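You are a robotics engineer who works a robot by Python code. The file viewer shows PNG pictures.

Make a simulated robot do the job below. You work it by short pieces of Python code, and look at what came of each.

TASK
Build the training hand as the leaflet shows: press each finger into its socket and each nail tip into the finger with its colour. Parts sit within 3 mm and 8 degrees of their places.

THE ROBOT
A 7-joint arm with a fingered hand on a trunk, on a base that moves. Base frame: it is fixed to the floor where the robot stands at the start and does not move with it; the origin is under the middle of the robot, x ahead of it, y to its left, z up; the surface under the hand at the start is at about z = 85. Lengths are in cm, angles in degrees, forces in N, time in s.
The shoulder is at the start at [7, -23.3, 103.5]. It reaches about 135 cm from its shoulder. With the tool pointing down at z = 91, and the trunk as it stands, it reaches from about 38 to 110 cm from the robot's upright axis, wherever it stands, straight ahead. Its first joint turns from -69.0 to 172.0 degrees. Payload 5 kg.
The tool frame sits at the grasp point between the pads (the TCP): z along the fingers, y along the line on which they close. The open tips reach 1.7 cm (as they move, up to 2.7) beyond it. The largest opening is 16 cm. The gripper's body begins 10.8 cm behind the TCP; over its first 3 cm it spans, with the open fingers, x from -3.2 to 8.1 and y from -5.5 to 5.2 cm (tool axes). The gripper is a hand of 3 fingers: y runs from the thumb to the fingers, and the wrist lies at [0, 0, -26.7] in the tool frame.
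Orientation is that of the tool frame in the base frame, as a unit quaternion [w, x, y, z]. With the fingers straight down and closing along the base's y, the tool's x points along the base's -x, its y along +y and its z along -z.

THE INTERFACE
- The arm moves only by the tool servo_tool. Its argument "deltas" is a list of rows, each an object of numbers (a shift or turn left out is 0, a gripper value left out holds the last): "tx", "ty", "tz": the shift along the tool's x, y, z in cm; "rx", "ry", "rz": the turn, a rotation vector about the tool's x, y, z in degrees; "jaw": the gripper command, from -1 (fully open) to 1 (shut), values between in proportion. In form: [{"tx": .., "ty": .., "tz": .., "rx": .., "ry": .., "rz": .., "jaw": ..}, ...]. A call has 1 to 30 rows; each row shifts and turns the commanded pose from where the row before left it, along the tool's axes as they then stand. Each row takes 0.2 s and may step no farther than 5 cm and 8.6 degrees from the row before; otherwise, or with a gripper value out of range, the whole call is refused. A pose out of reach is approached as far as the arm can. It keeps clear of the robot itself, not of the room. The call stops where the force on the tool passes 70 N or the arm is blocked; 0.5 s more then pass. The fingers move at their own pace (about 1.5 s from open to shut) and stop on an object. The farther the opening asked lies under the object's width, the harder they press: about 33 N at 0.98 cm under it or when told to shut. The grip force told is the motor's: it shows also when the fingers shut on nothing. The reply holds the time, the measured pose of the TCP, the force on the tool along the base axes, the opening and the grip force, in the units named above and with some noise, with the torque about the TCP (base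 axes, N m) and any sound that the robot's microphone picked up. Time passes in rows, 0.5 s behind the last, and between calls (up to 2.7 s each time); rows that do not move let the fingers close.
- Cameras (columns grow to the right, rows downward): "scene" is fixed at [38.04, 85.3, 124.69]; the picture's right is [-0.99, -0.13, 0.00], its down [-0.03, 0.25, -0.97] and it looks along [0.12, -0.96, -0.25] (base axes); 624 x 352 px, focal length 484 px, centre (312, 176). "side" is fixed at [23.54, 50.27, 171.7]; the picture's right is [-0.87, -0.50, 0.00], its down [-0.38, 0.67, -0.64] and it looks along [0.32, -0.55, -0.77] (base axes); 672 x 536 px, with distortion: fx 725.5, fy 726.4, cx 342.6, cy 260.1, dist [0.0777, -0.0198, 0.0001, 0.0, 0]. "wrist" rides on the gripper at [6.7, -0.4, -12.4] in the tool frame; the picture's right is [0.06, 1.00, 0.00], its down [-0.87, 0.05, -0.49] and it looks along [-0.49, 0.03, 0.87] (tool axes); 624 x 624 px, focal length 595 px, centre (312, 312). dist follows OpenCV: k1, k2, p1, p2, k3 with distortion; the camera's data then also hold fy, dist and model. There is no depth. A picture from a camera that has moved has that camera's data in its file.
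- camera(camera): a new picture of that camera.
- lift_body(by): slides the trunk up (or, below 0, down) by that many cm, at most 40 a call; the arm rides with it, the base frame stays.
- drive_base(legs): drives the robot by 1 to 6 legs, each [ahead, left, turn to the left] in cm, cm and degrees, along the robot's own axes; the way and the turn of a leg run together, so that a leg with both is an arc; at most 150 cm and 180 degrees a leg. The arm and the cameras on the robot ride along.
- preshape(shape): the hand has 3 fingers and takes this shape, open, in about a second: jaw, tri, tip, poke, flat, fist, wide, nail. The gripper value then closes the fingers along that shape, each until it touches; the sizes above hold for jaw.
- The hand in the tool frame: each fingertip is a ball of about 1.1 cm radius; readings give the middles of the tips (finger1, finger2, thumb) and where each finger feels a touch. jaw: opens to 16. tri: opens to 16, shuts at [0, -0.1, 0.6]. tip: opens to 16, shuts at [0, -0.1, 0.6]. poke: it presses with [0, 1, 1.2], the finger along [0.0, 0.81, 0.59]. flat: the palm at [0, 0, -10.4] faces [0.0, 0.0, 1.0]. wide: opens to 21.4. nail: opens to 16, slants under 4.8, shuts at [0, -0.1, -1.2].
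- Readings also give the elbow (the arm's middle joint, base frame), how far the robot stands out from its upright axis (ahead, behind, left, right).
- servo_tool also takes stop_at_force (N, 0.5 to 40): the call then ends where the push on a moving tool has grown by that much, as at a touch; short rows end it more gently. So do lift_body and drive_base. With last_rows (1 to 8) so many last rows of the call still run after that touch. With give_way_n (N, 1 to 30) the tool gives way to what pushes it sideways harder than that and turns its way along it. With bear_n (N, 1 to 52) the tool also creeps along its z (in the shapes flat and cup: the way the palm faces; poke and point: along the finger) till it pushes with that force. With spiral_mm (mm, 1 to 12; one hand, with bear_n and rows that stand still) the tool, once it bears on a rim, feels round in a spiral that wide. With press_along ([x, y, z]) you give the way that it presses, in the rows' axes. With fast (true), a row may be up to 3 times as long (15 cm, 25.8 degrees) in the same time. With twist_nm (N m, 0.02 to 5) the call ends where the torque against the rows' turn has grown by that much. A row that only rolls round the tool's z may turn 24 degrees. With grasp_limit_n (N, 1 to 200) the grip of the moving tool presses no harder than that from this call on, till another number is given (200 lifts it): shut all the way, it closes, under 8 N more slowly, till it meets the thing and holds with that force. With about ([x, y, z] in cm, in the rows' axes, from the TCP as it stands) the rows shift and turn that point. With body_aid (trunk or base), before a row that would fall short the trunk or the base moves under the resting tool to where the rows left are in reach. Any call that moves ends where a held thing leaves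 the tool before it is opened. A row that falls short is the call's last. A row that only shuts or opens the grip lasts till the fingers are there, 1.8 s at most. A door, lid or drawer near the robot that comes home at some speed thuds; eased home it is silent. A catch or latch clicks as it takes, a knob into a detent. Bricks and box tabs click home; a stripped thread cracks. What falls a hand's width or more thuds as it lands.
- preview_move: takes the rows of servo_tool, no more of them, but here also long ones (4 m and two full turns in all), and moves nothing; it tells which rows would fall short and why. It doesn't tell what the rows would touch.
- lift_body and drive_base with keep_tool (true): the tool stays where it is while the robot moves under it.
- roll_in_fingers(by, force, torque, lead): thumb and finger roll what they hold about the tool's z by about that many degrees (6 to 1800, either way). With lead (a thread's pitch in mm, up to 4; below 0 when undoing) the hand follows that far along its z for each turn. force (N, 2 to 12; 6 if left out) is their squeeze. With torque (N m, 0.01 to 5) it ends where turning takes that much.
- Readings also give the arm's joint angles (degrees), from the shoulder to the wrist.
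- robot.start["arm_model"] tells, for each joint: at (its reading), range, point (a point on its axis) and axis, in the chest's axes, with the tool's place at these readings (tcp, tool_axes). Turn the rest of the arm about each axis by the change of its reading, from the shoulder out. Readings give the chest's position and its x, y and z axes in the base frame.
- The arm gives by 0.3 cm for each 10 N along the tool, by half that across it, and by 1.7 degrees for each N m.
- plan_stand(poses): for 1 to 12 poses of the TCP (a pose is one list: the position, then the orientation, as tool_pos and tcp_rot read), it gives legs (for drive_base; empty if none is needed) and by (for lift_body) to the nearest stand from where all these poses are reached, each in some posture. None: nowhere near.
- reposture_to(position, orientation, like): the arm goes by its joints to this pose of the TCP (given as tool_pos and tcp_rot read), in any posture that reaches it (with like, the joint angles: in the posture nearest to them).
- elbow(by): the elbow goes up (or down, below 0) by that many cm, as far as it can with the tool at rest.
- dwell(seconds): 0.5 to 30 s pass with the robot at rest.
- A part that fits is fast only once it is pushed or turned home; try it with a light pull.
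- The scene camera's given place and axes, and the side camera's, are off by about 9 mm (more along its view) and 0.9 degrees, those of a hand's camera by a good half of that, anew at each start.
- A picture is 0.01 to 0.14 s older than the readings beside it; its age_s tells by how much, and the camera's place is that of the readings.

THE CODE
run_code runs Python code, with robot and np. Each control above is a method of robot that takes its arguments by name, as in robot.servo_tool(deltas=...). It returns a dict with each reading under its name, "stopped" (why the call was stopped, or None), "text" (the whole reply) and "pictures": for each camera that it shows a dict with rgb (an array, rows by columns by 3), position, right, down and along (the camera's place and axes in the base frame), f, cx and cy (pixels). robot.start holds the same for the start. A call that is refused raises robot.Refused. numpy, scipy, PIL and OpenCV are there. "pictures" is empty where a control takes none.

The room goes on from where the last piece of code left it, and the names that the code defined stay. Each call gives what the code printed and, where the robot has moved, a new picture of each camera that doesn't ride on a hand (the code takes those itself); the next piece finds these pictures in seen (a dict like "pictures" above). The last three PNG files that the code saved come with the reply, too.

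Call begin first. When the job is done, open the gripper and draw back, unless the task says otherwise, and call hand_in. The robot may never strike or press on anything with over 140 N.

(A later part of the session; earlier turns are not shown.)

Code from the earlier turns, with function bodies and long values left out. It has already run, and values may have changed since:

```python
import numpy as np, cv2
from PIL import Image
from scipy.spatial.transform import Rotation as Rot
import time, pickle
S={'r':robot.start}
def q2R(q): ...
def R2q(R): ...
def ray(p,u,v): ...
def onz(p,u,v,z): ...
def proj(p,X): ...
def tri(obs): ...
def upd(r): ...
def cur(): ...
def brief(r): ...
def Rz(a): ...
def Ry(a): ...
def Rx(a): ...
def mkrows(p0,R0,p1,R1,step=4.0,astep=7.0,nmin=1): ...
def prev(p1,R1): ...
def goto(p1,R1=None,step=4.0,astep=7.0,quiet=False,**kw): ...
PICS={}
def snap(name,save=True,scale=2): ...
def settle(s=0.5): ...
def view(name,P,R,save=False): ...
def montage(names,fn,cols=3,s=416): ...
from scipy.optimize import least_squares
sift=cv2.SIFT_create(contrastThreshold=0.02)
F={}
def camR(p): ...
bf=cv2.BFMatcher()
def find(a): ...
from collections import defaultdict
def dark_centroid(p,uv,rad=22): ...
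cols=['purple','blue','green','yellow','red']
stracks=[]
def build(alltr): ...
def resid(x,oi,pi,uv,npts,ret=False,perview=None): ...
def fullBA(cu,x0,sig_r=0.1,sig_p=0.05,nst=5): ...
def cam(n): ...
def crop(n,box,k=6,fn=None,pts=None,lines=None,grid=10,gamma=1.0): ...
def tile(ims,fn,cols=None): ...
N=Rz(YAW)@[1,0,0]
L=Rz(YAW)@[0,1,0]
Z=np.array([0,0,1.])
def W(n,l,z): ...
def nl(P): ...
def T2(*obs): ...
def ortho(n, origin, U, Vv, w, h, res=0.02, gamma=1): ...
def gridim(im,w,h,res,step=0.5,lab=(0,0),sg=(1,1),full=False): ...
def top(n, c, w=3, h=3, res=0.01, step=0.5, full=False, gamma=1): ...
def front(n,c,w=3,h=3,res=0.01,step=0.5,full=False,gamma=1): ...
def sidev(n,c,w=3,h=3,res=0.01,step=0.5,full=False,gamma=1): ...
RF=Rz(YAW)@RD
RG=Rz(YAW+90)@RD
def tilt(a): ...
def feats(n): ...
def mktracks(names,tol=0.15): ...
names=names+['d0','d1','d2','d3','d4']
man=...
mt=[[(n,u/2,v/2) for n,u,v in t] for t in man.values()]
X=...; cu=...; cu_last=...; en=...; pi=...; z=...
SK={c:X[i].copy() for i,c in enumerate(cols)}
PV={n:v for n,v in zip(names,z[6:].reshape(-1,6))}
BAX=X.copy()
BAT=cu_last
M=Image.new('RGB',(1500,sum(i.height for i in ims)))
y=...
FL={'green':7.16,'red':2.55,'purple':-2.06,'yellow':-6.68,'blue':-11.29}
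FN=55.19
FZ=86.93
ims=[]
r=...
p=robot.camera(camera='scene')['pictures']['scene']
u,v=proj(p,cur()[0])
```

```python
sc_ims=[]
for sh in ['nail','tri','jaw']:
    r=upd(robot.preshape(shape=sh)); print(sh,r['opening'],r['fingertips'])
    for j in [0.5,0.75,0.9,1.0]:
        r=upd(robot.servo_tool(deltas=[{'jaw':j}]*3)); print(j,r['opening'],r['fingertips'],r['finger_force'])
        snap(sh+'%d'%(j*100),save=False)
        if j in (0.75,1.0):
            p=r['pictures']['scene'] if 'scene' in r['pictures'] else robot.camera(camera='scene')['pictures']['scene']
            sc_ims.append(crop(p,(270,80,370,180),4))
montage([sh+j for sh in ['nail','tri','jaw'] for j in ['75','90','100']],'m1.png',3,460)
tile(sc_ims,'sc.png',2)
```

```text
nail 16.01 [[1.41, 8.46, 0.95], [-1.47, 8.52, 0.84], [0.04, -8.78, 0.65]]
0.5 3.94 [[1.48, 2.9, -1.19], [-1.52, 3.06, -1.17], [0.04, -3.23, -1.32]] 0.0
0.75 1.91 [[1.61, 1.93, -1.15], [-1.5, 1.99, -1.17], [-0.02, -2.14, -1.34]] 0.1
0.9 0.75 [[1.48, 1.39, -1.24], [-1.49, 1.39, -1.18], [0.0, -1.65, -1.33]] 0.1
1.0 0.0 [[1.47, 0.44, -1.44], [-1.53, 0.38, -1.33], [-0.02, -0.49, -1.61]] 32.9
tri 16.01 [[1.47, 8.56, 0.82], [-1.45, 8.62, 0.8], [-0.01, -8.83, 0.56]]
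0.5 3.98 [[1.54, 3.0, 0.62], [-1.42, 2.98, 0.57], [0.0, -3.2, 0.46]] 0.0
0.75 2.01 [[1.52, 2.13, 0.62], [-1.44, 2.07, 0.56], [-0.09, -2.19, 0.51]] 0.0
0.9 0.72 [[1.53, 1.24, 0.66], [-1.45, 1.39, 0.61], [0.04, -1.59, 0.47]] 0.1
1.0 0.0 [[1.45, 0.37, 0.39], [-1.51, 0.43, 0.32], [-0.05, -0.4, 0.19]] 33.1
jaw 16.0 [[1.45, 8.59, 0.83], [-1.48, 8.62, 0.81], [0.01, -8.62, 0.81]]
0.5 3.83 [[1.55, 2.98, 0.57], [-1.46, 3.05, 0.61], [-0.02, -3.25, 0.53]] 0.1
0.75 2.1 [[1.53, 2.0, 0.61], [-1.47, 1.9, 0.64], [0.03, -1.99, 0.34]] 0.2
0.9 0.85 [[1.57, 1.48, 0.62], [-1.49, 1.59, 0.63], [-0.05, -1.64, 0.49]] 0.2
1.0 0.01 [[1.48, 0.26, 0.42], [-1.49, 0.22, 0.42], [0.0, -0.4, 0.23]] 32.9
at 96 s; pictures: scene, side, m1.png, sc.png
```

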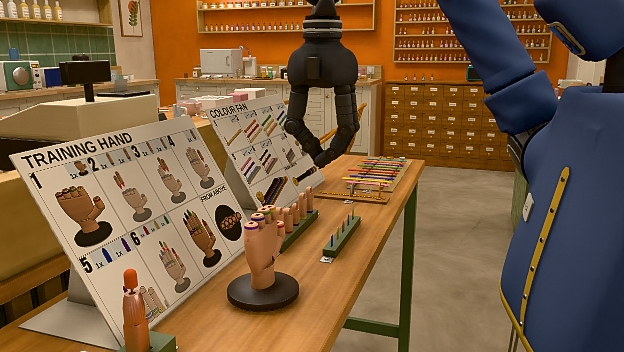

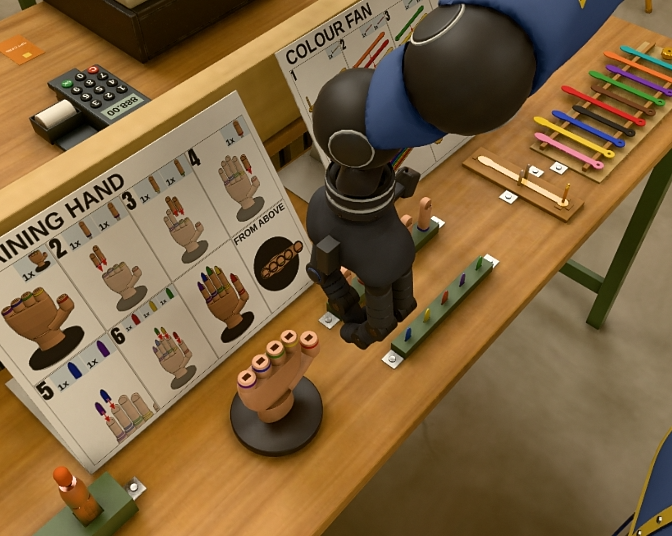

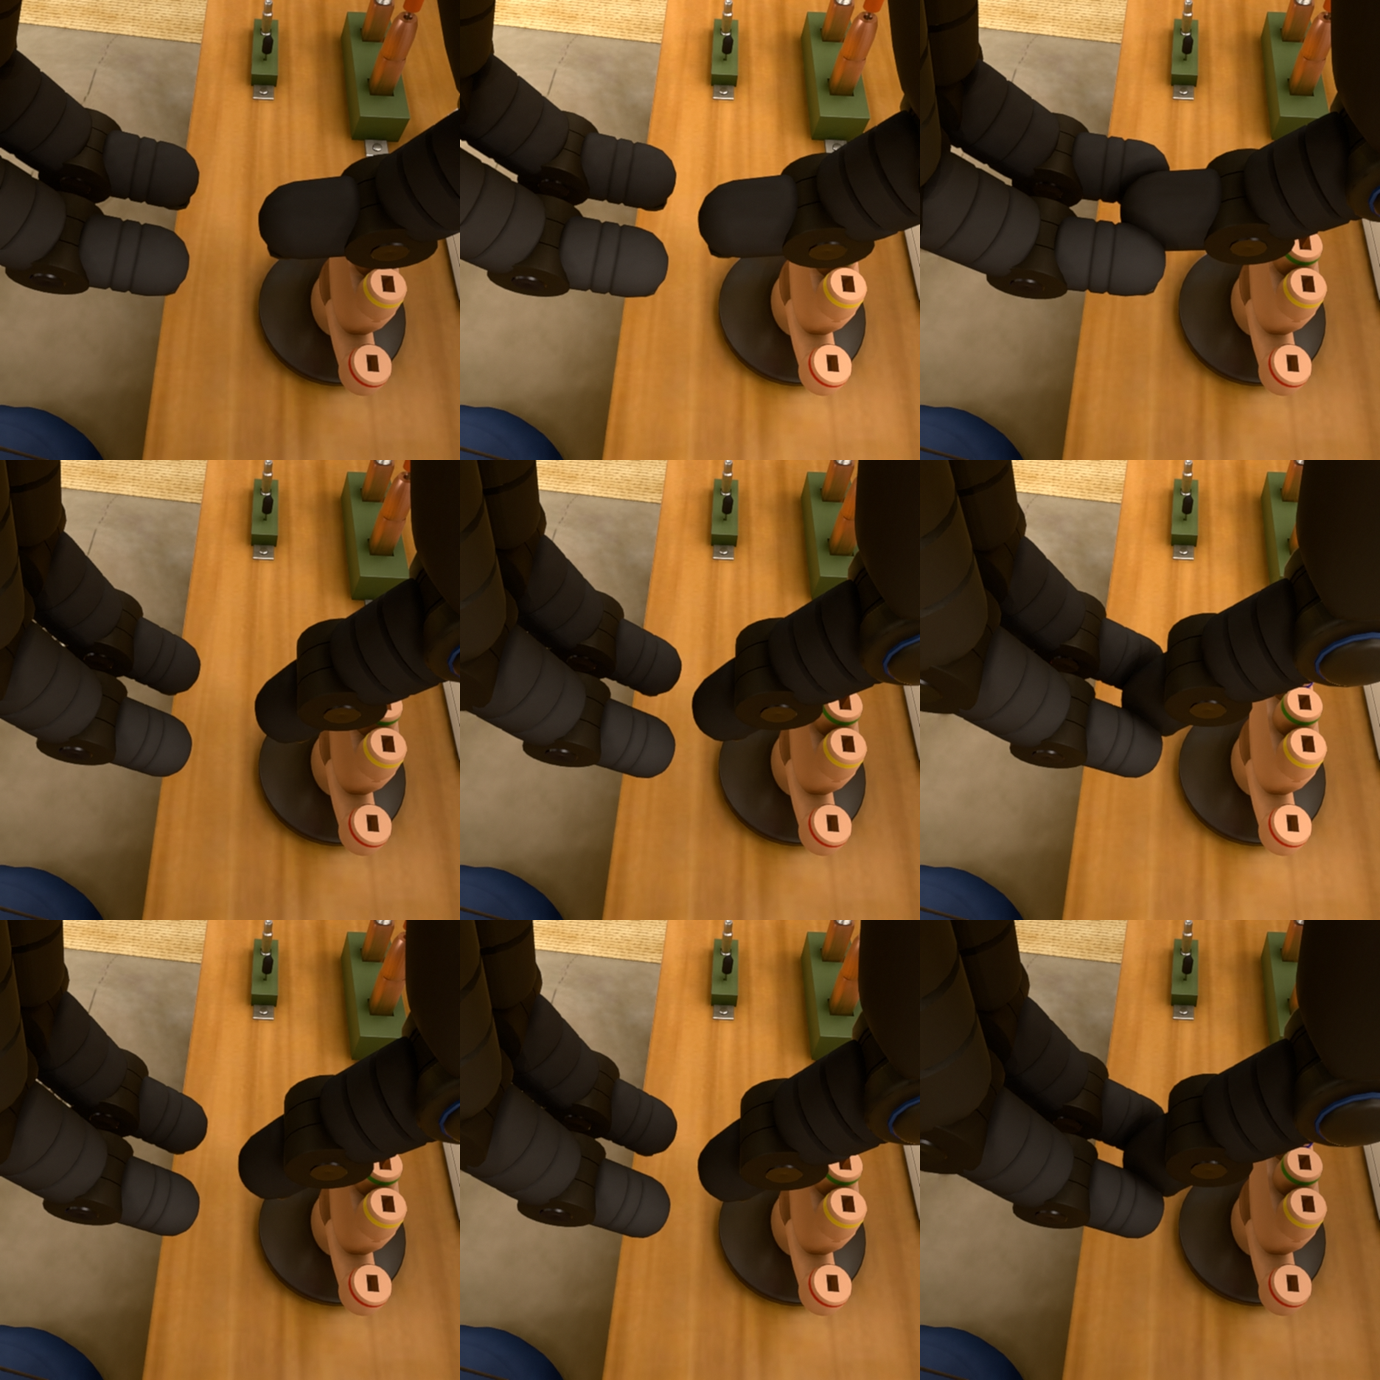

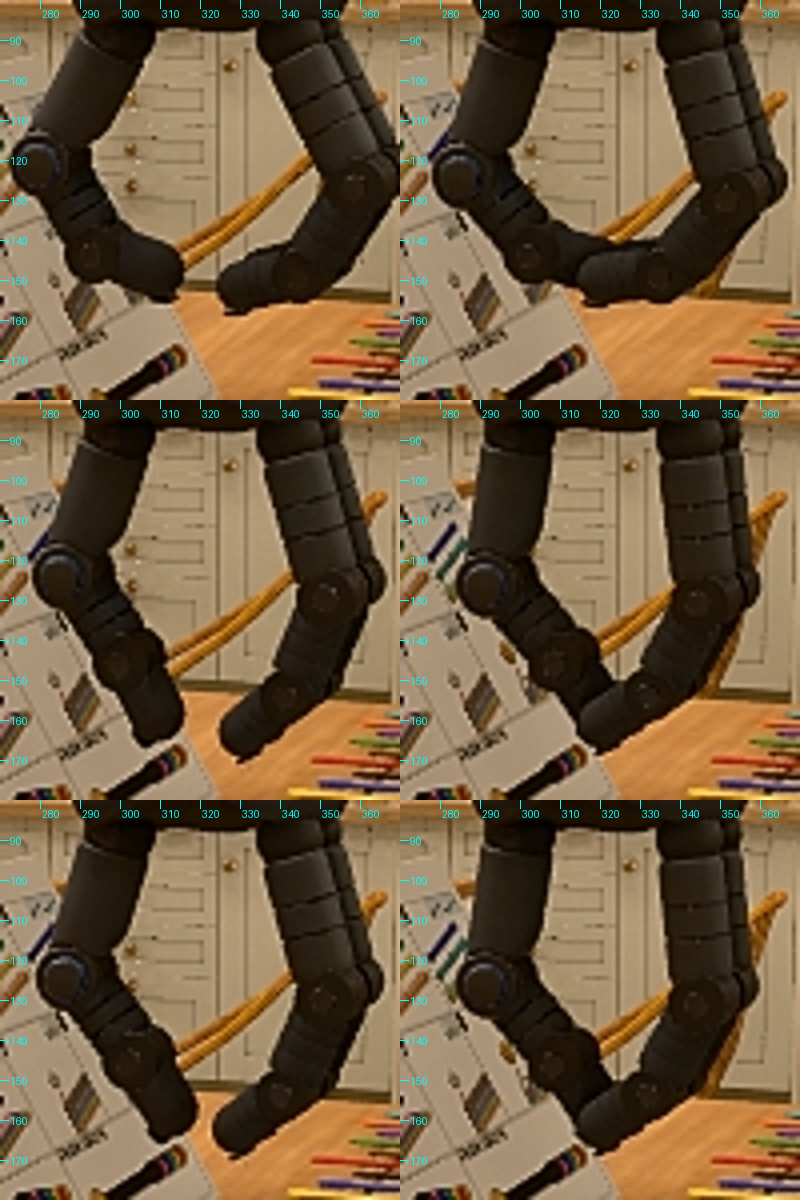

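```python
r=upd(robot.preshape(shape='tip'))
def jawfor(o): return float(np.clip(1-o/8.0,-1,1))
r=upd(robot.servo_tool(deltas=[{'jaw':jawfor(3.5)}]*2))
def err(P,R):
    p,Rm=cur(); return nl(p-P),Rot.from_matrix(Rm@R.T).as_rotvec(degrees=True)@np.stack([N,L,Z],1)
def step(d=(0,0,0),rot=(0,0,0),n=1,pad=1,**kw):
    # d, rot in row frame (n,l,z)
    p,R=cur(); t=R.T@W(*d)/n; rv=R.T@W(*rot)/n
    rows=[dict(tx=float(t[0]),ty=float(t[1]),tz=float(t[2]),rx=float(rv[0]),ry=float(rv[1]),rz=float(rv[2]))]*n+[{}]*pad
    return upd(robot.servo_tool(deltas=rows,**kw))
P=W(44,18,107)
goto(P,RG,quiet=True)
for i in range(3):
    settle(); print('rest',np.round(np.r_[err(P,RG)],3))
for i in range(2):
    step(); print('zero',np.round(np.r_[err(P,RG)],3))
for i in range(5):
    e,a=err(P,RG); step(-e,-a); print('corr',np.round(np.r_[err(P,RG)],3))
for i in range(4):
    step((0.05,0,0)); print('+n',np.round(np.r_[err(P,RG)],3))
for i in range(4):
    step((-0.05,0,0)); print('-n',np.round(np.r_[err(P,RG)],3))
for i in range(4):
    step((0,0.05,0)); print('+l',np.round(np.r_[err(P,RG)],3))
for i in range(4):
    step((0,-0.05,0)); print('-l',np.round(np.r_[err(P,RG)],3))
print(S['r']['text'])
crop('nail90',(100,130,500,430),3,'n.png',gamma=0.5)
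crop('tri90',(100,180,500,480),3,'t.png',gamma=0.5)
```

```text
rest [-0.044  0.024 -0.15  -0.267  0.216 -0.04 ]
rest [-0.058  0.041 -0.14  -0.267  0.216 -0.04 ]
rest [-0.058  0.041 -0.14  -0.267  0.216 -0.04 ]
zero [-0.058  0.041 -0.14  -0.267  0.216 -0.04 ]
zero [-0.058  0.041 -0.14  -0.267  0.216 -0.04 ]
corr [ 0.117  0.13  -0.09   0.017 -0.161  0.032]
corr [-0.116 -0.166 -0.05   0.034 -0.322  0.032]
corr [ 0.166 -0.003  0.1    0.055  0.25  -0.129]
corr [-0.148  0.032 -0.04   0.055  0.25  -0.129]
corr [-0.021 -0.084  0.06   0.25  -0.055 -0.04 ]
+n [-0.004 -0.07   0.06   0.25  -0.055 -0.04 ]
+n [ 0.06   0.015  0.07   0.25  -0.055 -0.04 ]
+n [ 0.048  0.023  0.07   0.25  -0.055 -0.04 ]
+n [ 0.206  0.097 -0.06   0.25  -0.055 -0.04 ]
-n [ 0.176 -0.052 -0.06   0.25  -0.055 -0.04 ]
-n [ 0.186 -0.05  -0.07   0.25  -0.055 -0.04 ]
-n [-0.028  0.14  -0.02   0.25  -0.055 -0.04 ]
-n [-0.028  0.14  -0.02   0.25  -0.055 -0.04 ]
+l [ 0.032  0.05  -0.06   0.25  -0.055 -0.04 ]
+l [ 0.056  0.127 -0.05   0.25  -0.055 -0.04 ]
+l [ 0.022  0.099  0.07   0.25  -0.055 -0.04 ]
+l [ 0.009  0.301 -0.01   0.25  -0.055 -0.04 ]
-l [ 0.011  0.291 -0.01   0.25  -0.055 -0.04 ]
-l [ 0.01   0.25  -0.06   0.25  -0.055 -0.04 ]
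-l [ 0.126  0.04  -0.04   0.25  -0.055 -0.04 ]
-l [ 0.187  0.042  0.02   0.25  -0.055 -0.04 ]
t: 114.8
tool_pos: [46.98, 8.42, 107.02]
tcp_rot: [0.002, -0.629, 0.778, 0.001]
ft_force: [-1.0, 0.2, 0.1]
wrist_torque: [0.0, 0.01, 0.03]
opening: 3.53
finger_force: 0.1
shape: tip
fingertips: [[1.48, 2.81, 0.7], [-1.45, 2.79, 0.61], [0.05, -2.91, 0.49]]
joint angles: [151.4, 12.6, -113.8, 112.8, -56.0, 51.2, 25.5]
elbow: [27.31, -32.16, 151.63]
joints allow a turn about the tool's z of: [150.0, -210.0]
trunk travel left (down, up): [-42.5, 51.5]
robot x, y, heading: [-7.75, 0.16, 0.1]
stands out: [63.0, 28.0, 28.0, 41.1]
chest position: [-7.55, -0.22, 103.38]
chest axes: [[1.0, 0.0001, -0.0032], [-0.0001, 1.0, 0.002], [0.0032, -0.002, 1.0]]
at 115 s; pictures: scene, side, n.png, t.png
```

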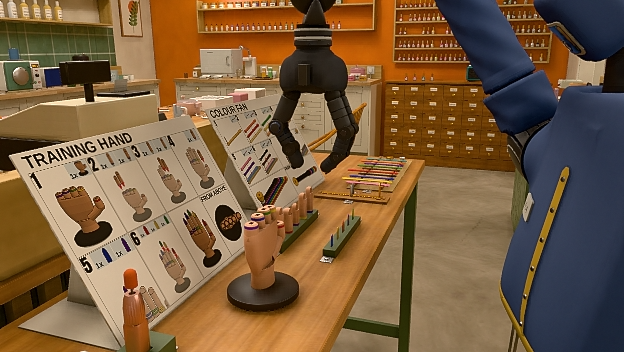

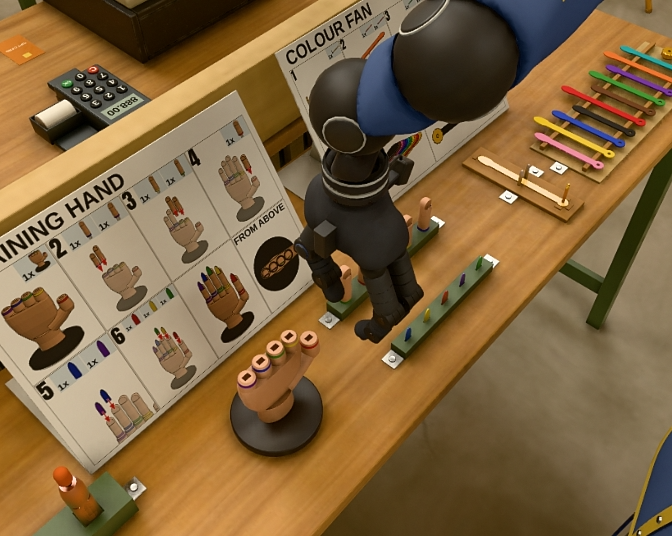

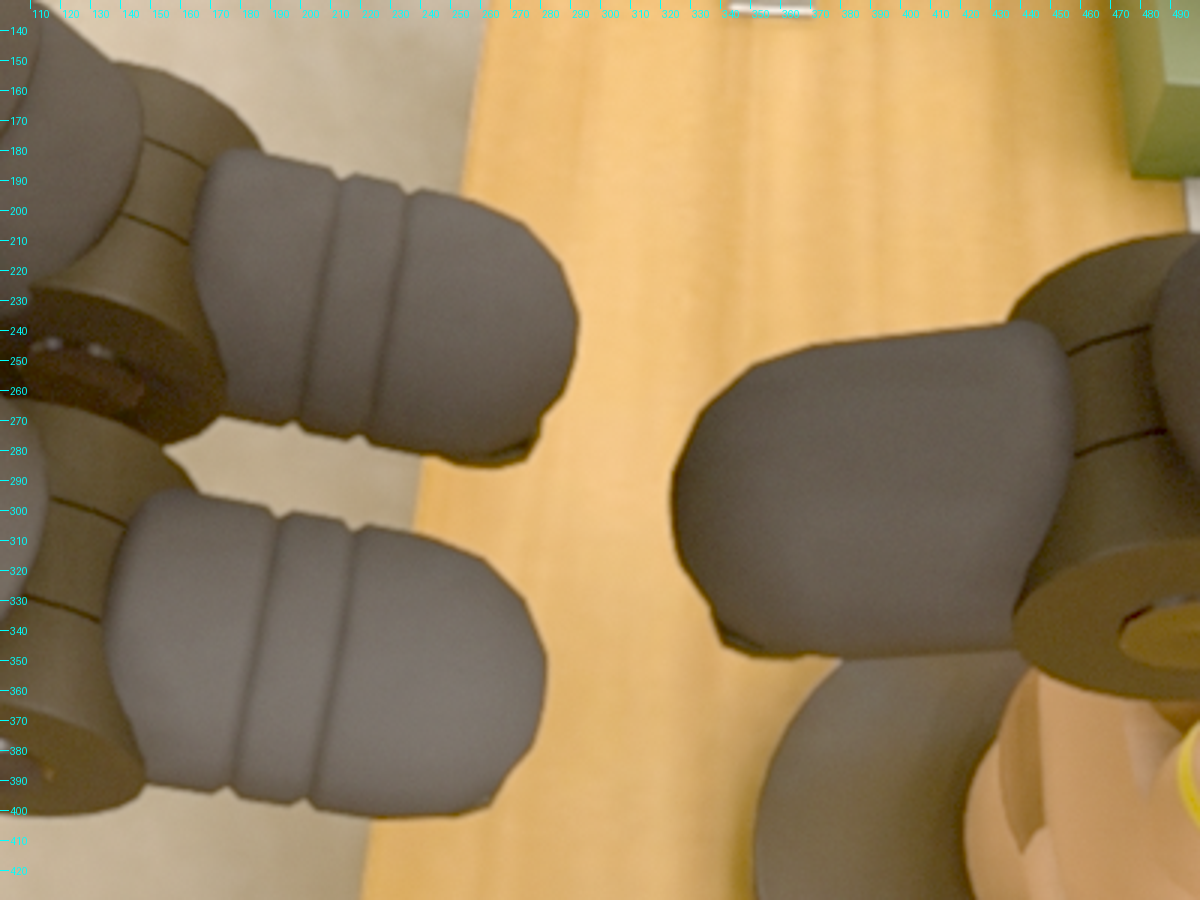

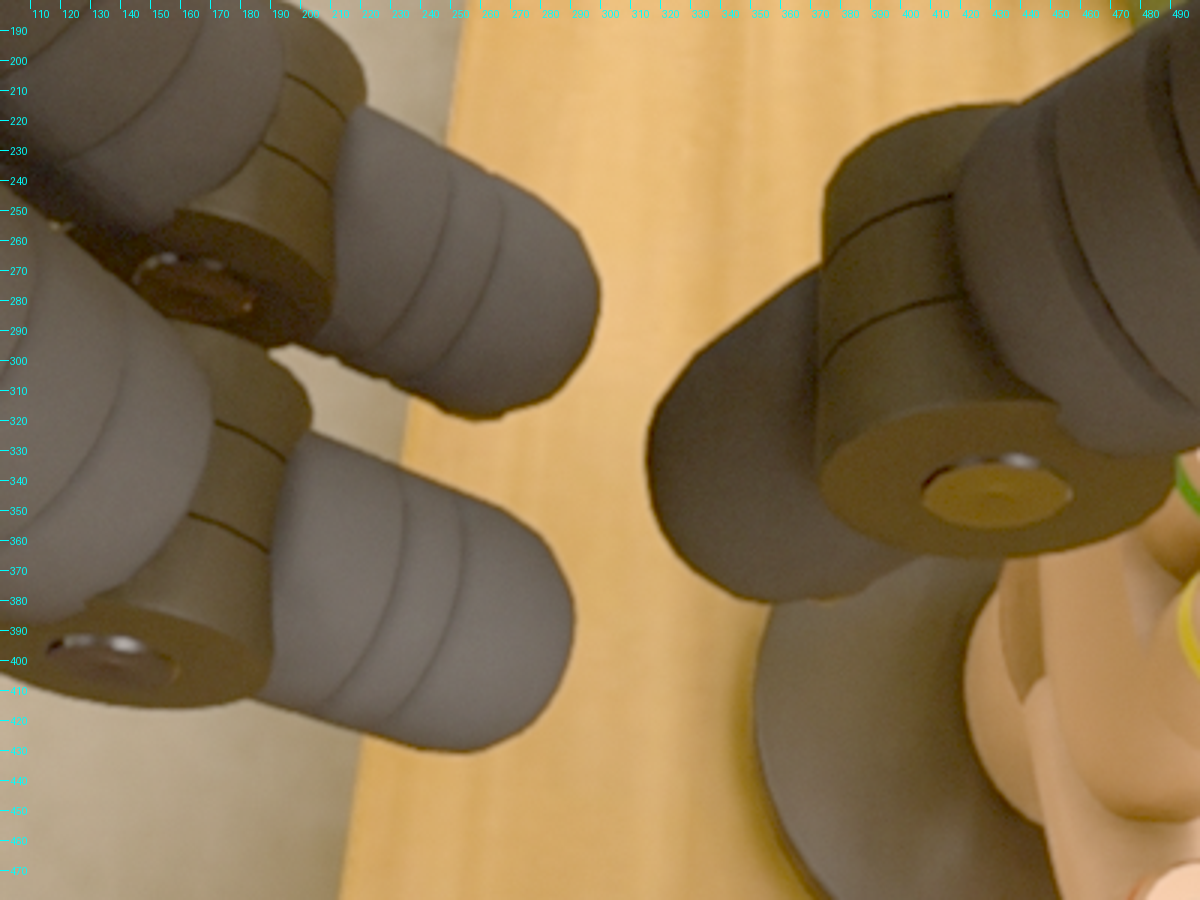

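```python
# map descriptors
MD=[];MX=[]
for j,t in enumerate(BAT):
    if j<13: continue
    for n,u,v in t:
        i=np.argmin(np.abs(F[n][0]-[u,v]).sum(1)); MD.append(F[n][1][i]); MX.append(j)
MD=np.array(MD);MX=np.array(MX)
def localize(n,socks=(),sig_r=0.1,sig_p=0.08,verbose=False):
    PV.pop(n,None); F.pop(n,None); p=cam(n); kp,d=feats(n)
    q=proj(p,BAX); 
    m=bf.knnMatch(d,MD,k=3); X=[];U=[];w=[]
    for mm in m:
        for x in mm:
            j=MX[x.trainIdx]
            if x.distance<250 and np.linalg.norm(q[j]-kp[x.queryIdx])<7:
                X.append(BAX[j]);U.append(kp[x.queryIdx]);w.append(1/0.5);break
    for c in socks:
        uv=proj(p,SK[c]); dd=dark_centroid(p,uv,26)
        if dd is not None and np.linalg.norm(dd-uv)<8: X.append(SK[c]);U.append(dd);w.append(1/0.12)
    if len(X)<4: return None
    X=np.array(X);U=np.array(U);w=np.array(w)[:,None]
    R0=camR(p)
    def fun(v):
        R=R0@Rot.from_rotvec(v[:3],degrees=True).as_matrix(); Xc=(X-p['position']-v[3:])@R
        e=(312+594.7*Xc[:,:2]/Xc[:,2:]-U)*w; nn=np.linalg.norm(e,axis=1,keepdims=True); e=e/np.sqrt(np.maximum(1,nn/1.5))
        return np.r_[e.ravel(),v[:3]/sig_r,v[3:]/sig_p]
    s=least_squares(fun,np.zeros(6)); PV[n]=s.x
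    # implied tcp
    c=cam(n); Rn=camR(c); tcp=c['position']+Rn@(R0.T@(PICS[n]['tp']-p['position']))
    PICS[n]['tcp']=tcp
    if verbose: print(n,len(X),np.round(s.x,3))
    return tcp,len(X)
goto(W(50,22,108),RG,quiet=True)
upd(robot.servo_tool(deltas=[{'jaw':-0.3}]*2))
def rep(tag):
    snap('tmp',False); t,k=localize('tmp',cols); print(tag,'read',np.round(nl(cur()[0]),3),'vis',np.round(nl(t),3),'diff',np.round(nl(t-cur()[0]),3),k,np.round(PV['tmp'][:3],2),S['r']['joint angles'],S['r']['chest position'])
settle();rep('rest');settle();rep('rest')
for d,k in [((0.05,0,0),4),((-0.05,0,0),4),((0,0.05,0),4),((0,-0.05,0),4)]:
    for i in range(k): step(d,pad=2); rep(d)
```

```text
rest read [ 49.778  22.027 107.83 ] vis [ 49.697  22.116 107.825] diff [-0.081  0.089 -0.005] 108 [ 0.1  -0.09 -0.07] [150.1, 7.2, -118.0, 103.0, -56.8, 53.5, 18.4] [-7.52, -0.18, 103.37]
rest read [ 49.778  22.027 107.83 ] vis [ 49.698  22.118 107.818] diff [-0.081  0.091 -0.012] 107 [ 0.11 -0.08 -0.07] [150.1, 7.2, -118.0, 103.0, -56.8, 53.5, 18.4] [-7.52, -0.18, 103.37]
(0.05, 0, 0) read [ 49.921  22.027 107.85 ] vis [ 49.833  22.119 107.838] diff [-0.088  0.092 -0.012] 104 [ 0.11 -0.08 -0.07] [150.1, 7.2, -118.0, 103.1, -56.9, 53.4, 18.4] [-7.52, -0.18, 103.37]
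(0.05, 0, 0) read [ 49.756  22.084 107.97 ] vis [ 49.77   21.979 108.013] diff [ 0.014 -0.105  0.043] 116 [ 0.    0.02 -0.02] [150.2, 7.2, -118.1, 103.0, -56.9, 53.6, 18.2] [-7.52, -0.18, 103.37]
(0.05, 0, 0) read [ 49.744  22.092 107.98 ] vis [ 49.721  21.999 108.031] diff [-0.024 -0.092  0.051] 97 [ 0.    0.03 -0.03] [150.2, 7.2, -118.1, 103.0, -56.9, 53.5, 18.2] [-7.52, -0.18, 103.37]
(0.05, 0, 0) read [ 50.014  22.119 107.95 ] vis [ 50.033  22.03  107.998] diff [ 0.018 -0.088  0.048] 107 [ 0.07 -0.03  0.05] [150.1, 7.1, -118.2, 102.7, -57.0, 53.6, 18.0] [-7.52, -0.17, 103.37]
(-0.05, 0, 0) read [ 50.017  22.109 107.96 ] vis [ 50.036  22.024 108.01 ] diff [ 0.02  -0.085  0.05 ] 113 [ 0.07 -0.03  0.06] [150.1, 7.1, -118.2, 102.7, -57.0, 53.6, 18.1] [-7.52, -0.18, 103.37]
(-0.05, 0, 0) read [ 50.016  22.017 107.93 ] vis [ 50.03   21.918 107.923] diff [ 0.014 -0.099 -0.007] 106 [ 0.01  0.03 -0.03] [150.1, 7.2, -118.1, 102.9, -57.0, 53.6, 18.1] [-7.52, -0.18, 103.37]
(-0.05, 0, 0) read [ 50.026  22.019 107.92 ] vis [ 50.04   21.92  107.909] diff [ 0.015 -0.099 -0.011] 109 [ 0.01  0.03 -0.02] [150.1, 7.2, -118.1, 102.9, -57.0, 53.6, 18.1] [-7.52, -0.18, 103.37]
(-0.05, 0, 0) read [ 49.745  22.041 107.99 ] vis [ 49.76   22.    108.128] diff [ 0.015 -0.041  0.138] 105 [ 0.08  0.03 -0.02] [150.1, 7.2, -118.0, 103.0, -57.0, 53.5, 18.3] [-7.52, -0.18, 103.37]
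(0, 0.05, 0) read [ 49.745  22.041 107.98 ] vis [ 49.741  22.041 108.109] diff [-0.004  0.001  0.129] 105 [ 0.07  0.02 -0.01] [150.1, 7.2, -118.0, 103.0, -57.0, 53.5, 18.3] [-7.52, -0.18, 103.37]
(0, 0.05, 0) read [ 49.745  22.041 107.98 ] vis [ 49.742  22.049 108.115] diff [-0.003  0.008  0.135] 107 [ 0.07  0.02 -0.01] [150.1, 7.2, -118.0, 103.0, -57.0, 53.5, 18.3] [-7.52, -0.18, 103.37]
(0, 0.05, 0) read [ 49.895  22.103 108.03 ] vis [ 49.86   22.074 108.063] diff [-0.035 -0.029  0.033] 110 [-0.05 -0.01  0.07] [150.1, 7.1, -118.1, 102.8, -57.0, 53.6, 18.2] [-7.52, -0.18, 103.37]
(0, 0.05, 0) read [ 49.895  22.103 108.04 ] vis [ 49.854  22.069 108.076] diff [-0.041 -0.034  0.036] 121 [-0.03  0.01  0.07] [150.1, 7.1, -118.0, 102.8, -57.0, 53.6, 18.2] [-7.52, -0.18, 103.37]
(0, -0.05, 0) read [ 49.893  22.113 108.03 ] vis [ 49.852  22.081 108.063] diff [-0.04  -0.032  0.033] 112 [-0.04 -0.    0.07] [150.1, 7.1, -118.0, 102.8, -57.0, 53.6, 18.2] [-7.52, -0.18, 103.37]
(0, -0.05, 0) read [ 49.933  21.927 107.96 ] vis [ 49.99   21.897 108.061] diff [ 0.058 -0.03   0.101] 114 [0.06 0.01 0.01] [150.1, 7.2, -118.1, 102.9, -57.0, 53.5, 18.1] [-7.52, -0.18, 103.37]
(0, -0.05, 0) read [ 49.751  21.868 108.07 ] vis [ 49.689  21.862 108.04 ] diff [-0.062 -0.006 -0.03 ] 113 [ 0.1   0.09 -0.05] [150.1, 7.3, -118.0, 103.0, -57.0, 53.5, 18.2] [-7.52, -0.18, 103.37]
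(0, -0.05, 0) read [ 49.761  21.87  108.06 ] vis [ 49.704  21.862 108.034] diff [-0.056 -0.009 -0.026] 117 [ 0.11  0.08 -0.05] [150.1, 7.3, -118.0, 103.0, -57.0, 53.5, 18.2] [-7.52, -0.18, 103.37]
at 131 s; pictures: scene, side
```

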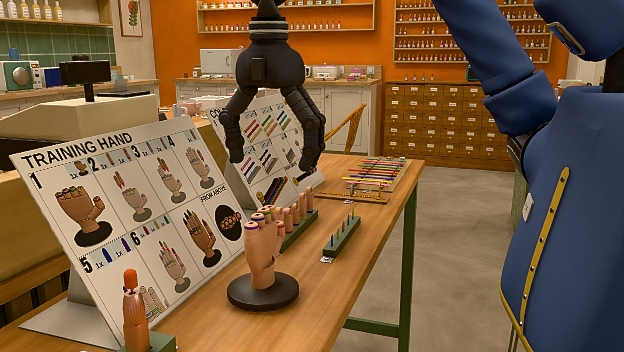

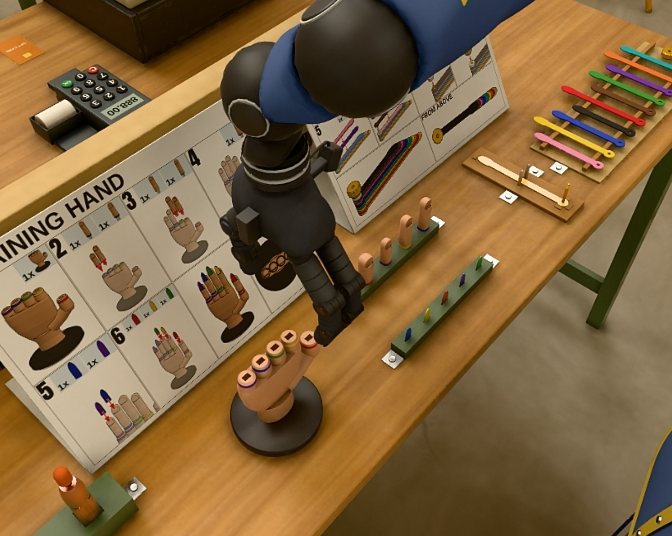

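```python
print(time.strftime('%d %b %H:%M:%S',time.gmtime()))
def rep(tag):
    snap('tmp',False); t,k=localize('tmp',cols); print(tag,'read',np.round(nl(cur()[0]),3),'vis',np.round(nl(t),3),'diff',np.round(nl(t-cur()[0]),3),np.round(err(t,RG)[1],2),S['r']['joint angles'])
def rows(rs,**kw): return upd(robot.servo_tool(deltas=rs,**kw))
for i in range(4):
    rows([{'tz':-1.0}]*2+[{'tz':0.5}]*4+[{}]*2); rep('updown')
for i in range(4):
    rows([{'tz':-1.0,'ty':0.025}]*2+[{'tz':0.5}]*4+[{}]*2); rep('updown -n .05')
for i in range(4):
    rows([{'tz':-1.0,'tx':0.025}]*2+[{'tz':0.5}]*4+[{}]*2); rep('updown -l .05')
for i in range(5):
    rows([{'rx':0.08}]+[{}]*2,about=[0,0,-26.7]); rep('rx')
for i in range(5):
    rows([{'ry':0.08}]+[{}]*2,about=[0,0,-26.7]); rep('ry')
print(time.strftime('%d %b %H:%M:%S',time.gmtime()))
```

```text
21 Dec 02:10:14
updown read [ 49.796  21.847 108.08 ] vis [ 49.733  21.857 108.055] diff [-0.064  0.01  -0.025] [-0.14 -0.18  0.44] [150.2, 7.2, -118.2, 103.0, -56.8, 53.5, 18.3]
updown read [ 49.711  21.768 107.91 ] vis [ 49.746  21.829 107.883] diff [ 0.035  0.062 -0.027] [-0.14 -0.18  0.44] [150.0, 7.4, -117.8, 103.1, -57.3, 53.3, 18.2]
updown read [ 49.738  21.978 108.08 ] vis [ 49.773  21.827 108.113] diff [ 0.035 -0.15   0.033] [-0.14 -0.18  0.44] [150.1, 7.2, -118.0, 102.9, -57.0, 53.5, 18.2]
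updown read [ 49.819  22.077 107.99 ] vis [ 49.794  21.937 108.089] diff [-0.025 -0.14   0.099] [-0.14 -0.18  0.44] [150.3, 7.1, -118.3, 102.9, -56.7, 53.7, 18.4]
updown -n .05 read [ 49.908  22.045 107.92 ] vis [ 49.924  21.971 107.866] diff [ 0.016 -0.074 -0.054] [-0.14 -0.18  0.44] [150.0, 7.2, -118.0, 102.9, -57.2, 53.5, 18.1]
updown -n .05 read [ 49.731  22.058 108.01 ] vis [ 49.848  22.054 107.951] diff [ 0.117 -0.004 -0.059] [-0.14 -0.18  0.44] [150.2, 7.2, -118.0, 103.1, -57.0, 53.5, 18.4]
updown -n .05 read [ 49.829  21.936 107.96 ] vis [ 49.768  21.909 107.944] diff [-0.061 -0.027 -0.016] [-0.23 -0.11  0.44] [150.3, 7.2, -118.2, 103.1, -56.6, 53.6, 18.5]
updown -n .05 read [ 49.691  21.958 107.98 ] vis [ 49.739  22.014 108.066] diff [0.048 0.056 0.086] [-0.14 -0.18  0.44] [150.1, 7.3, -117.8, 103.2, -57.1, 53.4, 18.4]
updown -l .05 read [ 49.67   21.912 107.95 ] vis [ 49.621  21.875 107.998] diff [-0.049 -0.037  0.048] [-0.14 -0.18  0.44] [150.3, 7.3, -118.1, 103.2, -56.6, 53.5, 18.6]
updown -l .05 read [ 49.709  21.921 107.91 ] vis [ 49.68   21.874 107.925] diff [-0.029 -0.047  0.015] [-0.14 -0.18  0.44] [150.0, 7.3, -117.8, 103.2, -57.1, 53.4, 18.3]
updown -l .05 read [ 49.597  21.825 108.02 ] vis [ 49.699  21.838 108.115] diff [0.102 0.013 0.095] [-0.14 -0.18  0.44] [150.3, 7.4, -118.0, 103.2, -56.9, 53.5, 18.4]
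updown -l .05 read [ 49.571  21.85  108.05 ] vis [ 49.671  21.872 108.153] diff [0.1   0.022 0.103] [-0.23 -0.11  0.44] [150.1, 7.4, -117.7, 103.2, -57.4, 53.4, 18.2]
rx read [ 49.583  21.842 108.06 ] vis [ 49.675  21.862 108.165] diff [0.092 0.02  0.105] [-0.14 -0.18  0.44] [150.1, 7.5, -117.7, 103.2, -57.4, 53.4, 18.2]
rx read [ 49.583  21.842 108.06 ] vis [ 49.673  21.863 108.164] diff [0.091 0.02  0.104] [-0.14 -0.18  0.44] [150.1, 7.5, -117.7, 103.2, -57.4, 53.4, 18.2]
rx read [ 49.583  21.842 108.06 ] vis [ 49.675  21.862 108.165] diff [0.093 0.019 0.105] [-0.14 -0.18  0.44] [150.1, 7.5, -117.7, 103.2, -57.4, 53.4, 18.2]
rx read [ 49.583  21.842 108.06 ] vis [ 49.673  21.861 108.162] diff [0.091 0.019 0.102] [-0.14 -0.18  0.44] [150.1, 7.5, -117.7, 103.2, -57.4, 53.4, 18.2]
rx read [ 49.583  21.842 108.05 ] vis [ 49.675  21.86  108.154] diff [0.092 0.018 0.104] [-0.14 -0.18  0.44] [150.1, 7.5, -117.7, 103.2, -57.4, 53.4, 18.2]
ry read [ 49.618  21.819 107.97 ] vis [ 49.644  21.761 107.944] diff [ 0.026 -0.058 -0.026] [-0.14 -0.18  0.44] [150.0, 7.5, -117.7, 103.3, -57.4, 53.3, 18.3]
ry read [ 49.648  21.826 107.96 ] vis [ 49.712  21.798 107.943] diff [ 0.065 -0.028 -0.017] [-0.14 -0.18  0.44] [150.1, 7.5, -117.7, 103.2, -57.4, 53.4, 18.2]
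ry read [ 49.715  21.605 107.94 ] vis [ 49.652  21.664 107.949] diff [-0.064  0.06   0.009] [-0.7  -0.32  0.44] [150.2, 7.3, -118.0, 103.2, -57.7, 53.6, 17.8]
ry read [ 49.705  21.603 107.94 ] vis [ 49.65   21.655 107.948] diff [-0.056  0.052  0.008] [-0.7  -0.32  0.44] [150.2, 7.3, -118.0, 103.2, -57.7, 53.6, 17.8]
ry read [ 49.703  21.613 107.94 ] vis [ 49.646  21.666 107.955] diff [-0.057  0.053  0.015] [-0.7  -0.32  0.44] [150.2, 7.3, -117.9, 103.2, -57.7, 53.6, 17.8]
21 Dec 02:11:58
at 158 s; pictures: scene, side
```

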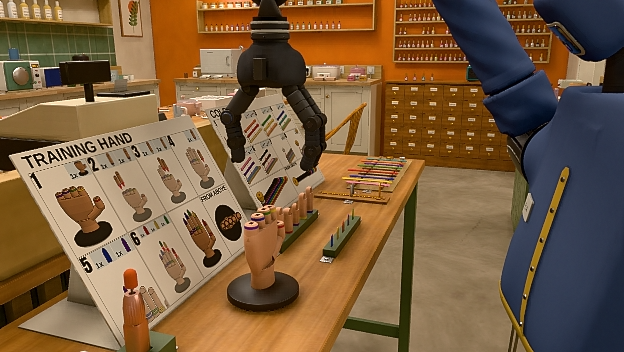

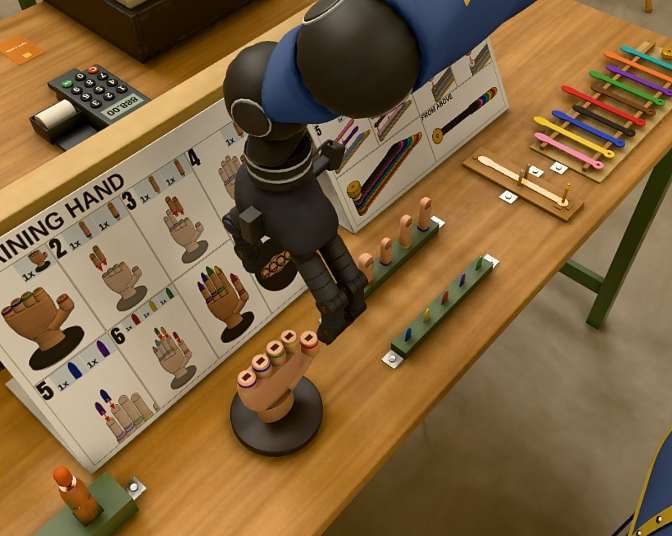

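```python
CMD={'p':cur()[0],'R':cur()[1]}
def send(rs,blend=0.25,**kw):
    r=upd(robot.servo_tool(deltas=rs,**kw))
    if r['stopped'] or any(k in kw for k in ['bear_n','give_way_n','about']):
        CMD['p'],CMD['R']=cur(); 
        if r['stopped']: print('STOP:',r['stopped'])
    else:
        for q in rs:
            CMD['p']=CMD['p']+CMD['R']@np.array([q.get('tx',0),q.get('ty',0),q.get('tz',0)])
            CMD['R']=CMD['R']@Rot.from_rotvec([q.get('rx',0),q.get('ry',0),q.get('rz',0)],degrees=True).as_matrix()
        p,R=cur()
        if blend and np.linalg.norm(r['ft_force'])<3:
            CMD['p']=CMD['p']+blend*(p-CMD['p'])
            CMD['R']=Rot.from_rotvec(blend*Rot.from_matrix(R@CMD['R'].T).as_rotvec()).as_matrix()@CMD['R']
    for k in r:
        if k in('sound','sounds','heard') : print('SOUND',r[k])
    return r
def go(c,R=None,step=3.0,astep=6.0,pad=2,jaw=None,**kw):
    P=W(*c); R=CMD['R'] if R is None else R
    rs=mkrows(CMD['p'],CMD['R'],P,R,step,astep)
    if jaw is not None: rs[0]['jaw']=jaw
    rs=rs+[{}]*pad
    for i in range(0,len(rs),30):
        last=i+30>=len(rs)
        r=send(rs[i:i+30],blend=0.25 if last else 0,**kw)
        if r['stopped']: break
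    return r
def rel(d,**kw): return go(nl(CMD['p'])+np.array(d),**kw)
STD={'stopped','text','t','tool_pos','tcp_rot','ft_force','wrist_torque','opening','finger_force','shape','fingertips','joint angles','elbow','trunk travel left (down, up)','robot x, y, heading','stands out','chest position','chest axes','pictures','mean force',"joints allow a turn about the tool's z of"}
def st(tag=''):
    r=S['r']; f=r.get('mean force',r['ft_force'])
    print(tag,'pos',np.round(nl(cur()[0]),2),'F',np.round(nl(f),1),'T',np.round(nl(r['wrist_torque']),2),'open',r['opening'],'grip',r['finger_force'],'tips',r['fingertips'],{k:r[k] for k in r if k not in STD})
go((50,10,108),RG,jaw=jawfor(3.2))
go((FN+0.35,FL['purple'],100),RG); st()
go((FN+0.35,FL['purple'],95),RG); st(); snap('p0'); print(nl(localize('p0',verbose=True)[0]))
```

```text
pos [ 55.75  -2.09 100.07] F [ 0.2 -0.8 -0.1] T [-0.01  0.06  0.  ] open 3.08 grip 0.1 tips [[1.58, 2.58, 0.66], [-1.54, 2.57, 0.68], [-0.03, -2.85, 0.47]] {}
 pos [55.7  -1.93 95.18] F [ 0.2  0.1 -0.3] T [ 0.02 -0.05  0.02] open 3.08 grip 0.2 tips [[1.58, 2.58, 0.66], [-1.54, 2.57, 0.68], [-0.03, -2.85, 0.47]] {}
p0 23 [-0.029  0.067  0.007  0.01   0.039  0.042]
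[55.71952094 -1.89878992 95.21895653]
at 163 s; pictures: scene, side, p0.png
```

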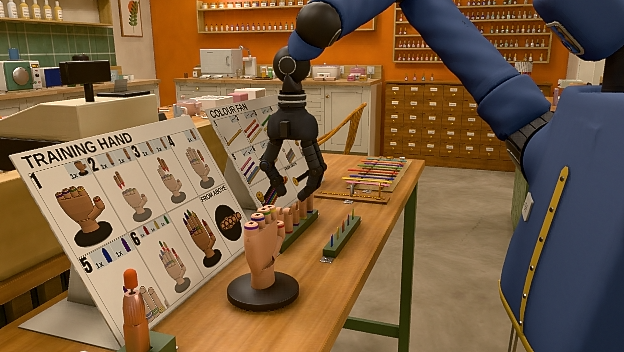

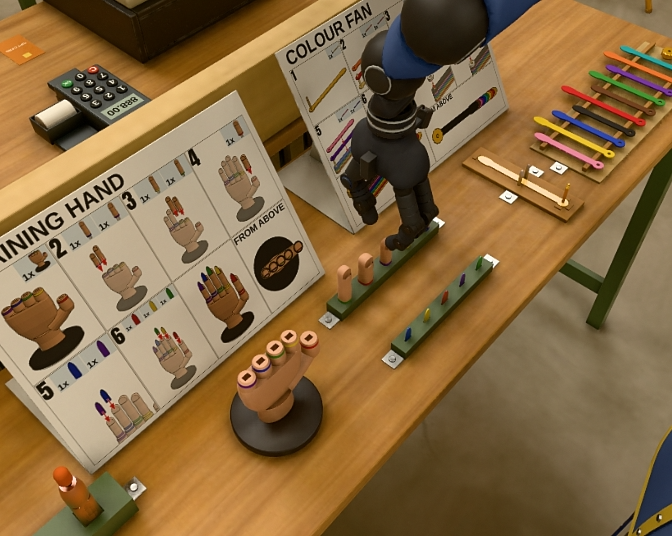

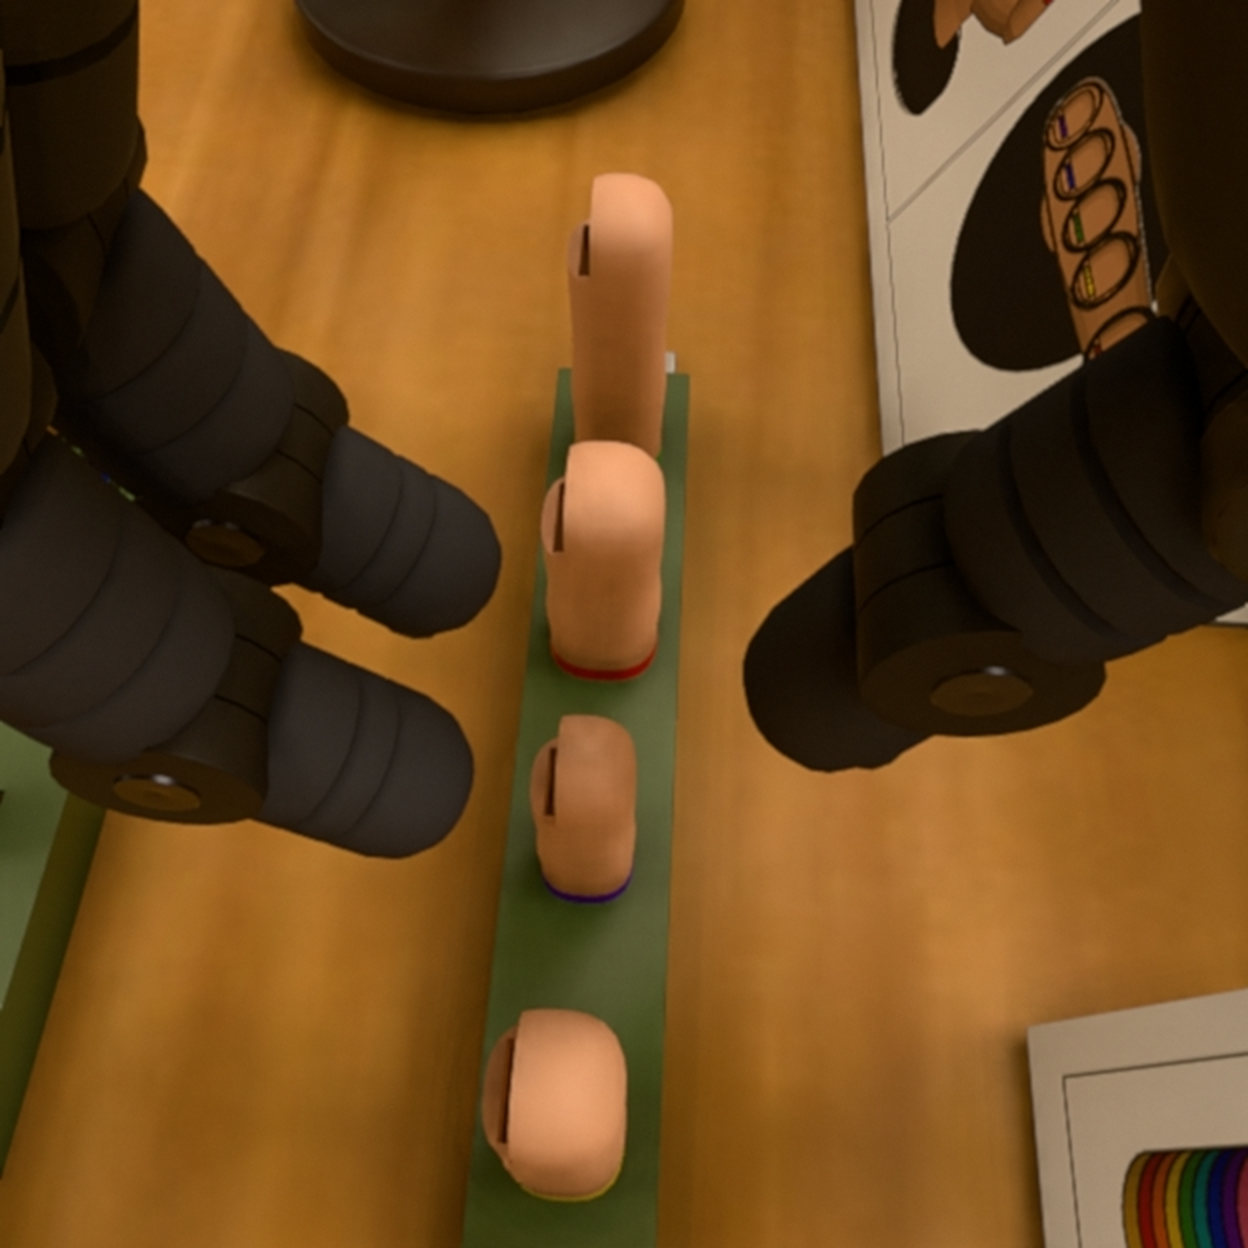

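```python
go((FN+0.33,FL['purple'],90.6),RG,step=1.0,stop_at_force=6); st()
snap('p1',False); print(nl(localize('p1',verbose=True)[0]))
def circ(c,r,n=33): return [W(c[0]+r*np.cos(a),c[1]+r*np.sin(a),c[2]) for a in np.linspace(0,2*np.pi,n)]
def sup(c,a,b,e=3,n=49): 
    t=np.linspace(0,2*np.pi,n); return [W(c[0]+b*np.sign(np.cos(x))*abs(np.cos(x))**(2/e),c[1]+a*np.sign(np.sin(x))*abs(np.sin(x))**(2/e),c[2]) for x in t]
crop('p1',(160,200,460,500),4,'x.png',lines=[sup((FN,FL['purple'],FZ),0.79,0.79,2.6),sup((FN,FL['red'],FZ),1.05,1.05,2.6)])
```

```text
pos [55.55 -2.1  90.46] F [ 0.1 -0.2 -0.7] T [-0.01  0.01 -0.03] open 3.08 grip 0.0 tips [[1.58, 2.58, 0.66], [-1.54, 2.57, 0.68], [-0.03, -2.85, 0.47]] {}
Traceback (most recent call last):
  File "code23", line 3, in <module>
    snap('p1',False); print(nl(localize('p1',verbose=True)[0]))
                               ~~~~~~~~~~~~~~~~~~~~~~~~~~~^^^
TypeError: 'NoneType' object is not subscriptable
at 165 s; pictures: scene, side
```

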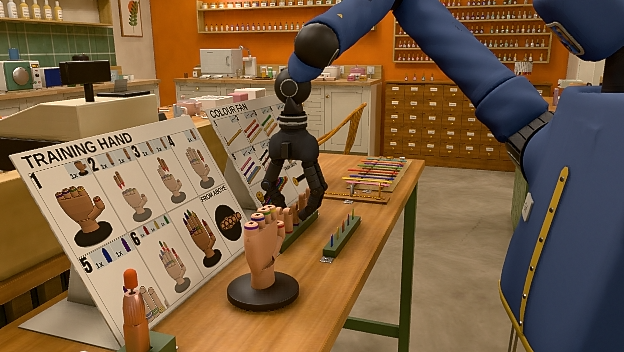

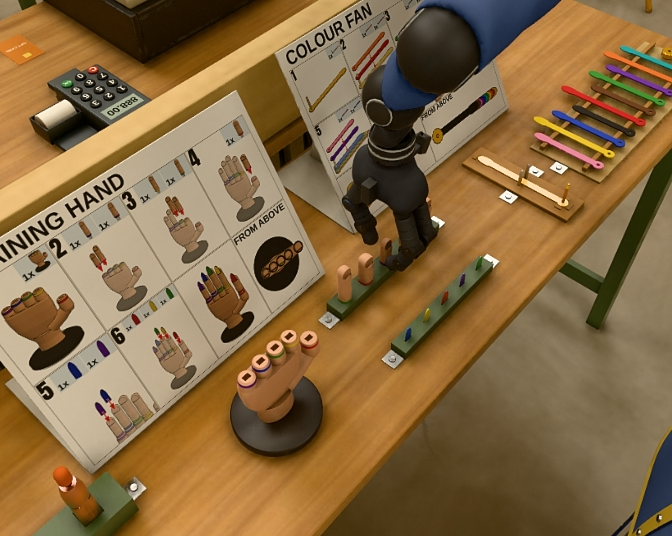

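```python
def circ(c,r,n=33): return [W(c[0]+r*np.cos(a),c[1]+r*np.sin(a),c[2]) for a in np.linspace(0,2*np.pi,n)]
def sup(c,a,b,e=3,n=49): 
    t=np.linspace(0,2*np.pi,n); return [W(c[0]+b*np.sign(np.cos(x))*abs(np.cos(x))**(2/e),c[1]+a*np.sign(np.sin(x))*abs(np.sin(x))**(2/e),c[2]) for x in t]
i1=crop('p1',(200,200,420,500),3,lines=[sup((FN,FL['purple'],FZ),0.79,0.79,2.6),sup((FN,FL['red'],FZ),1.05,1.05,2.6)],gamma=0.7)
r=send([{'jaw':jawfor(2.0)},{}]); st()
r=send([{'jaw':1.0},{},{},{}],grasp_limit_n=8); st(); print(r['text'])
snap('p2',False)
i2=crop('p2',(200,200,420,500),3,lines=[sup((FN,FL['purple'],FZ),0.79,0.79,2.6),sup((FN,FL['red'],FZ),1.05,1.05,2.6)],gamma=0.7)
tile([i1,i2],'x.png')
```

```text
pos [55.56 -2.1  90.47] F [-0.2  0.2 -0.2] T [-0.    0.02 -0.01] open 1.97 grip 0.1 tips [[1.48, 1.92, 0.6], [-1.43, 1.9, 0.59], [0.07, -1.96, 0.34]] {}
 pos [55.57 -2.09 90.46] F [-0.1 -0.3  0.3] T [ 0.02  0.   -0.03] open 0.86 grip 7.8 tips [[1.41, 1.35, 0.59], [-1.5, 1.42, 0.64], [-0.02, -1.49, 0.41]] {'touch': [[0.73, 1.06, 0.53], [-0.86, 1.0, 0.54], [0.01, -0.68, 0.49]]}
t: 167.5
tool_pos: [53.91, -13.65, 90.46]
tcp_rot: [0.001, -0.629, 0.777, -0.001]
ft_force: [-0.3, -0.1, 0.8]
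mean force: [-0.17, -0.22, 0.29]
wrist_torque: [0.02, 0.0, -0.03]
opening: 0.86
finger_force: 7.8
shape: tip
fingertips: [[1.41, 1.35, 0.59], [-1.5, 1.42, 0.64], [-0.02, -1.49, 0.41]]
touch: [[0.73, 1.06, 0.53], [-0.86, 1.0, 0.54], [0.01, -0.68, 0.49]]
joint angles: [140.9, 30.6, -126.0, 123.1, -61.5, 31.7, 8.8]
elbow: [32.0, -49.37, 140.87]
joints allow a turn about the tool's z of: [160.0, -180.0]
trunk travel left (down, up): [-42.5, 51.5]
robot x, y, heading: [-7.75, 0.16, 0.1]
stands out: [69.1, 28.0, 28.0, 59.3]
chest position: [-7.53, -0.32, 103.46]
chest axes: [[1.0, 0.0001, -0.0038], [-0.0001, 1.0, 0.0034], [0.0038, -0.0034, 1.0]]
at 168 s; pictures: scene, side, x.png
```

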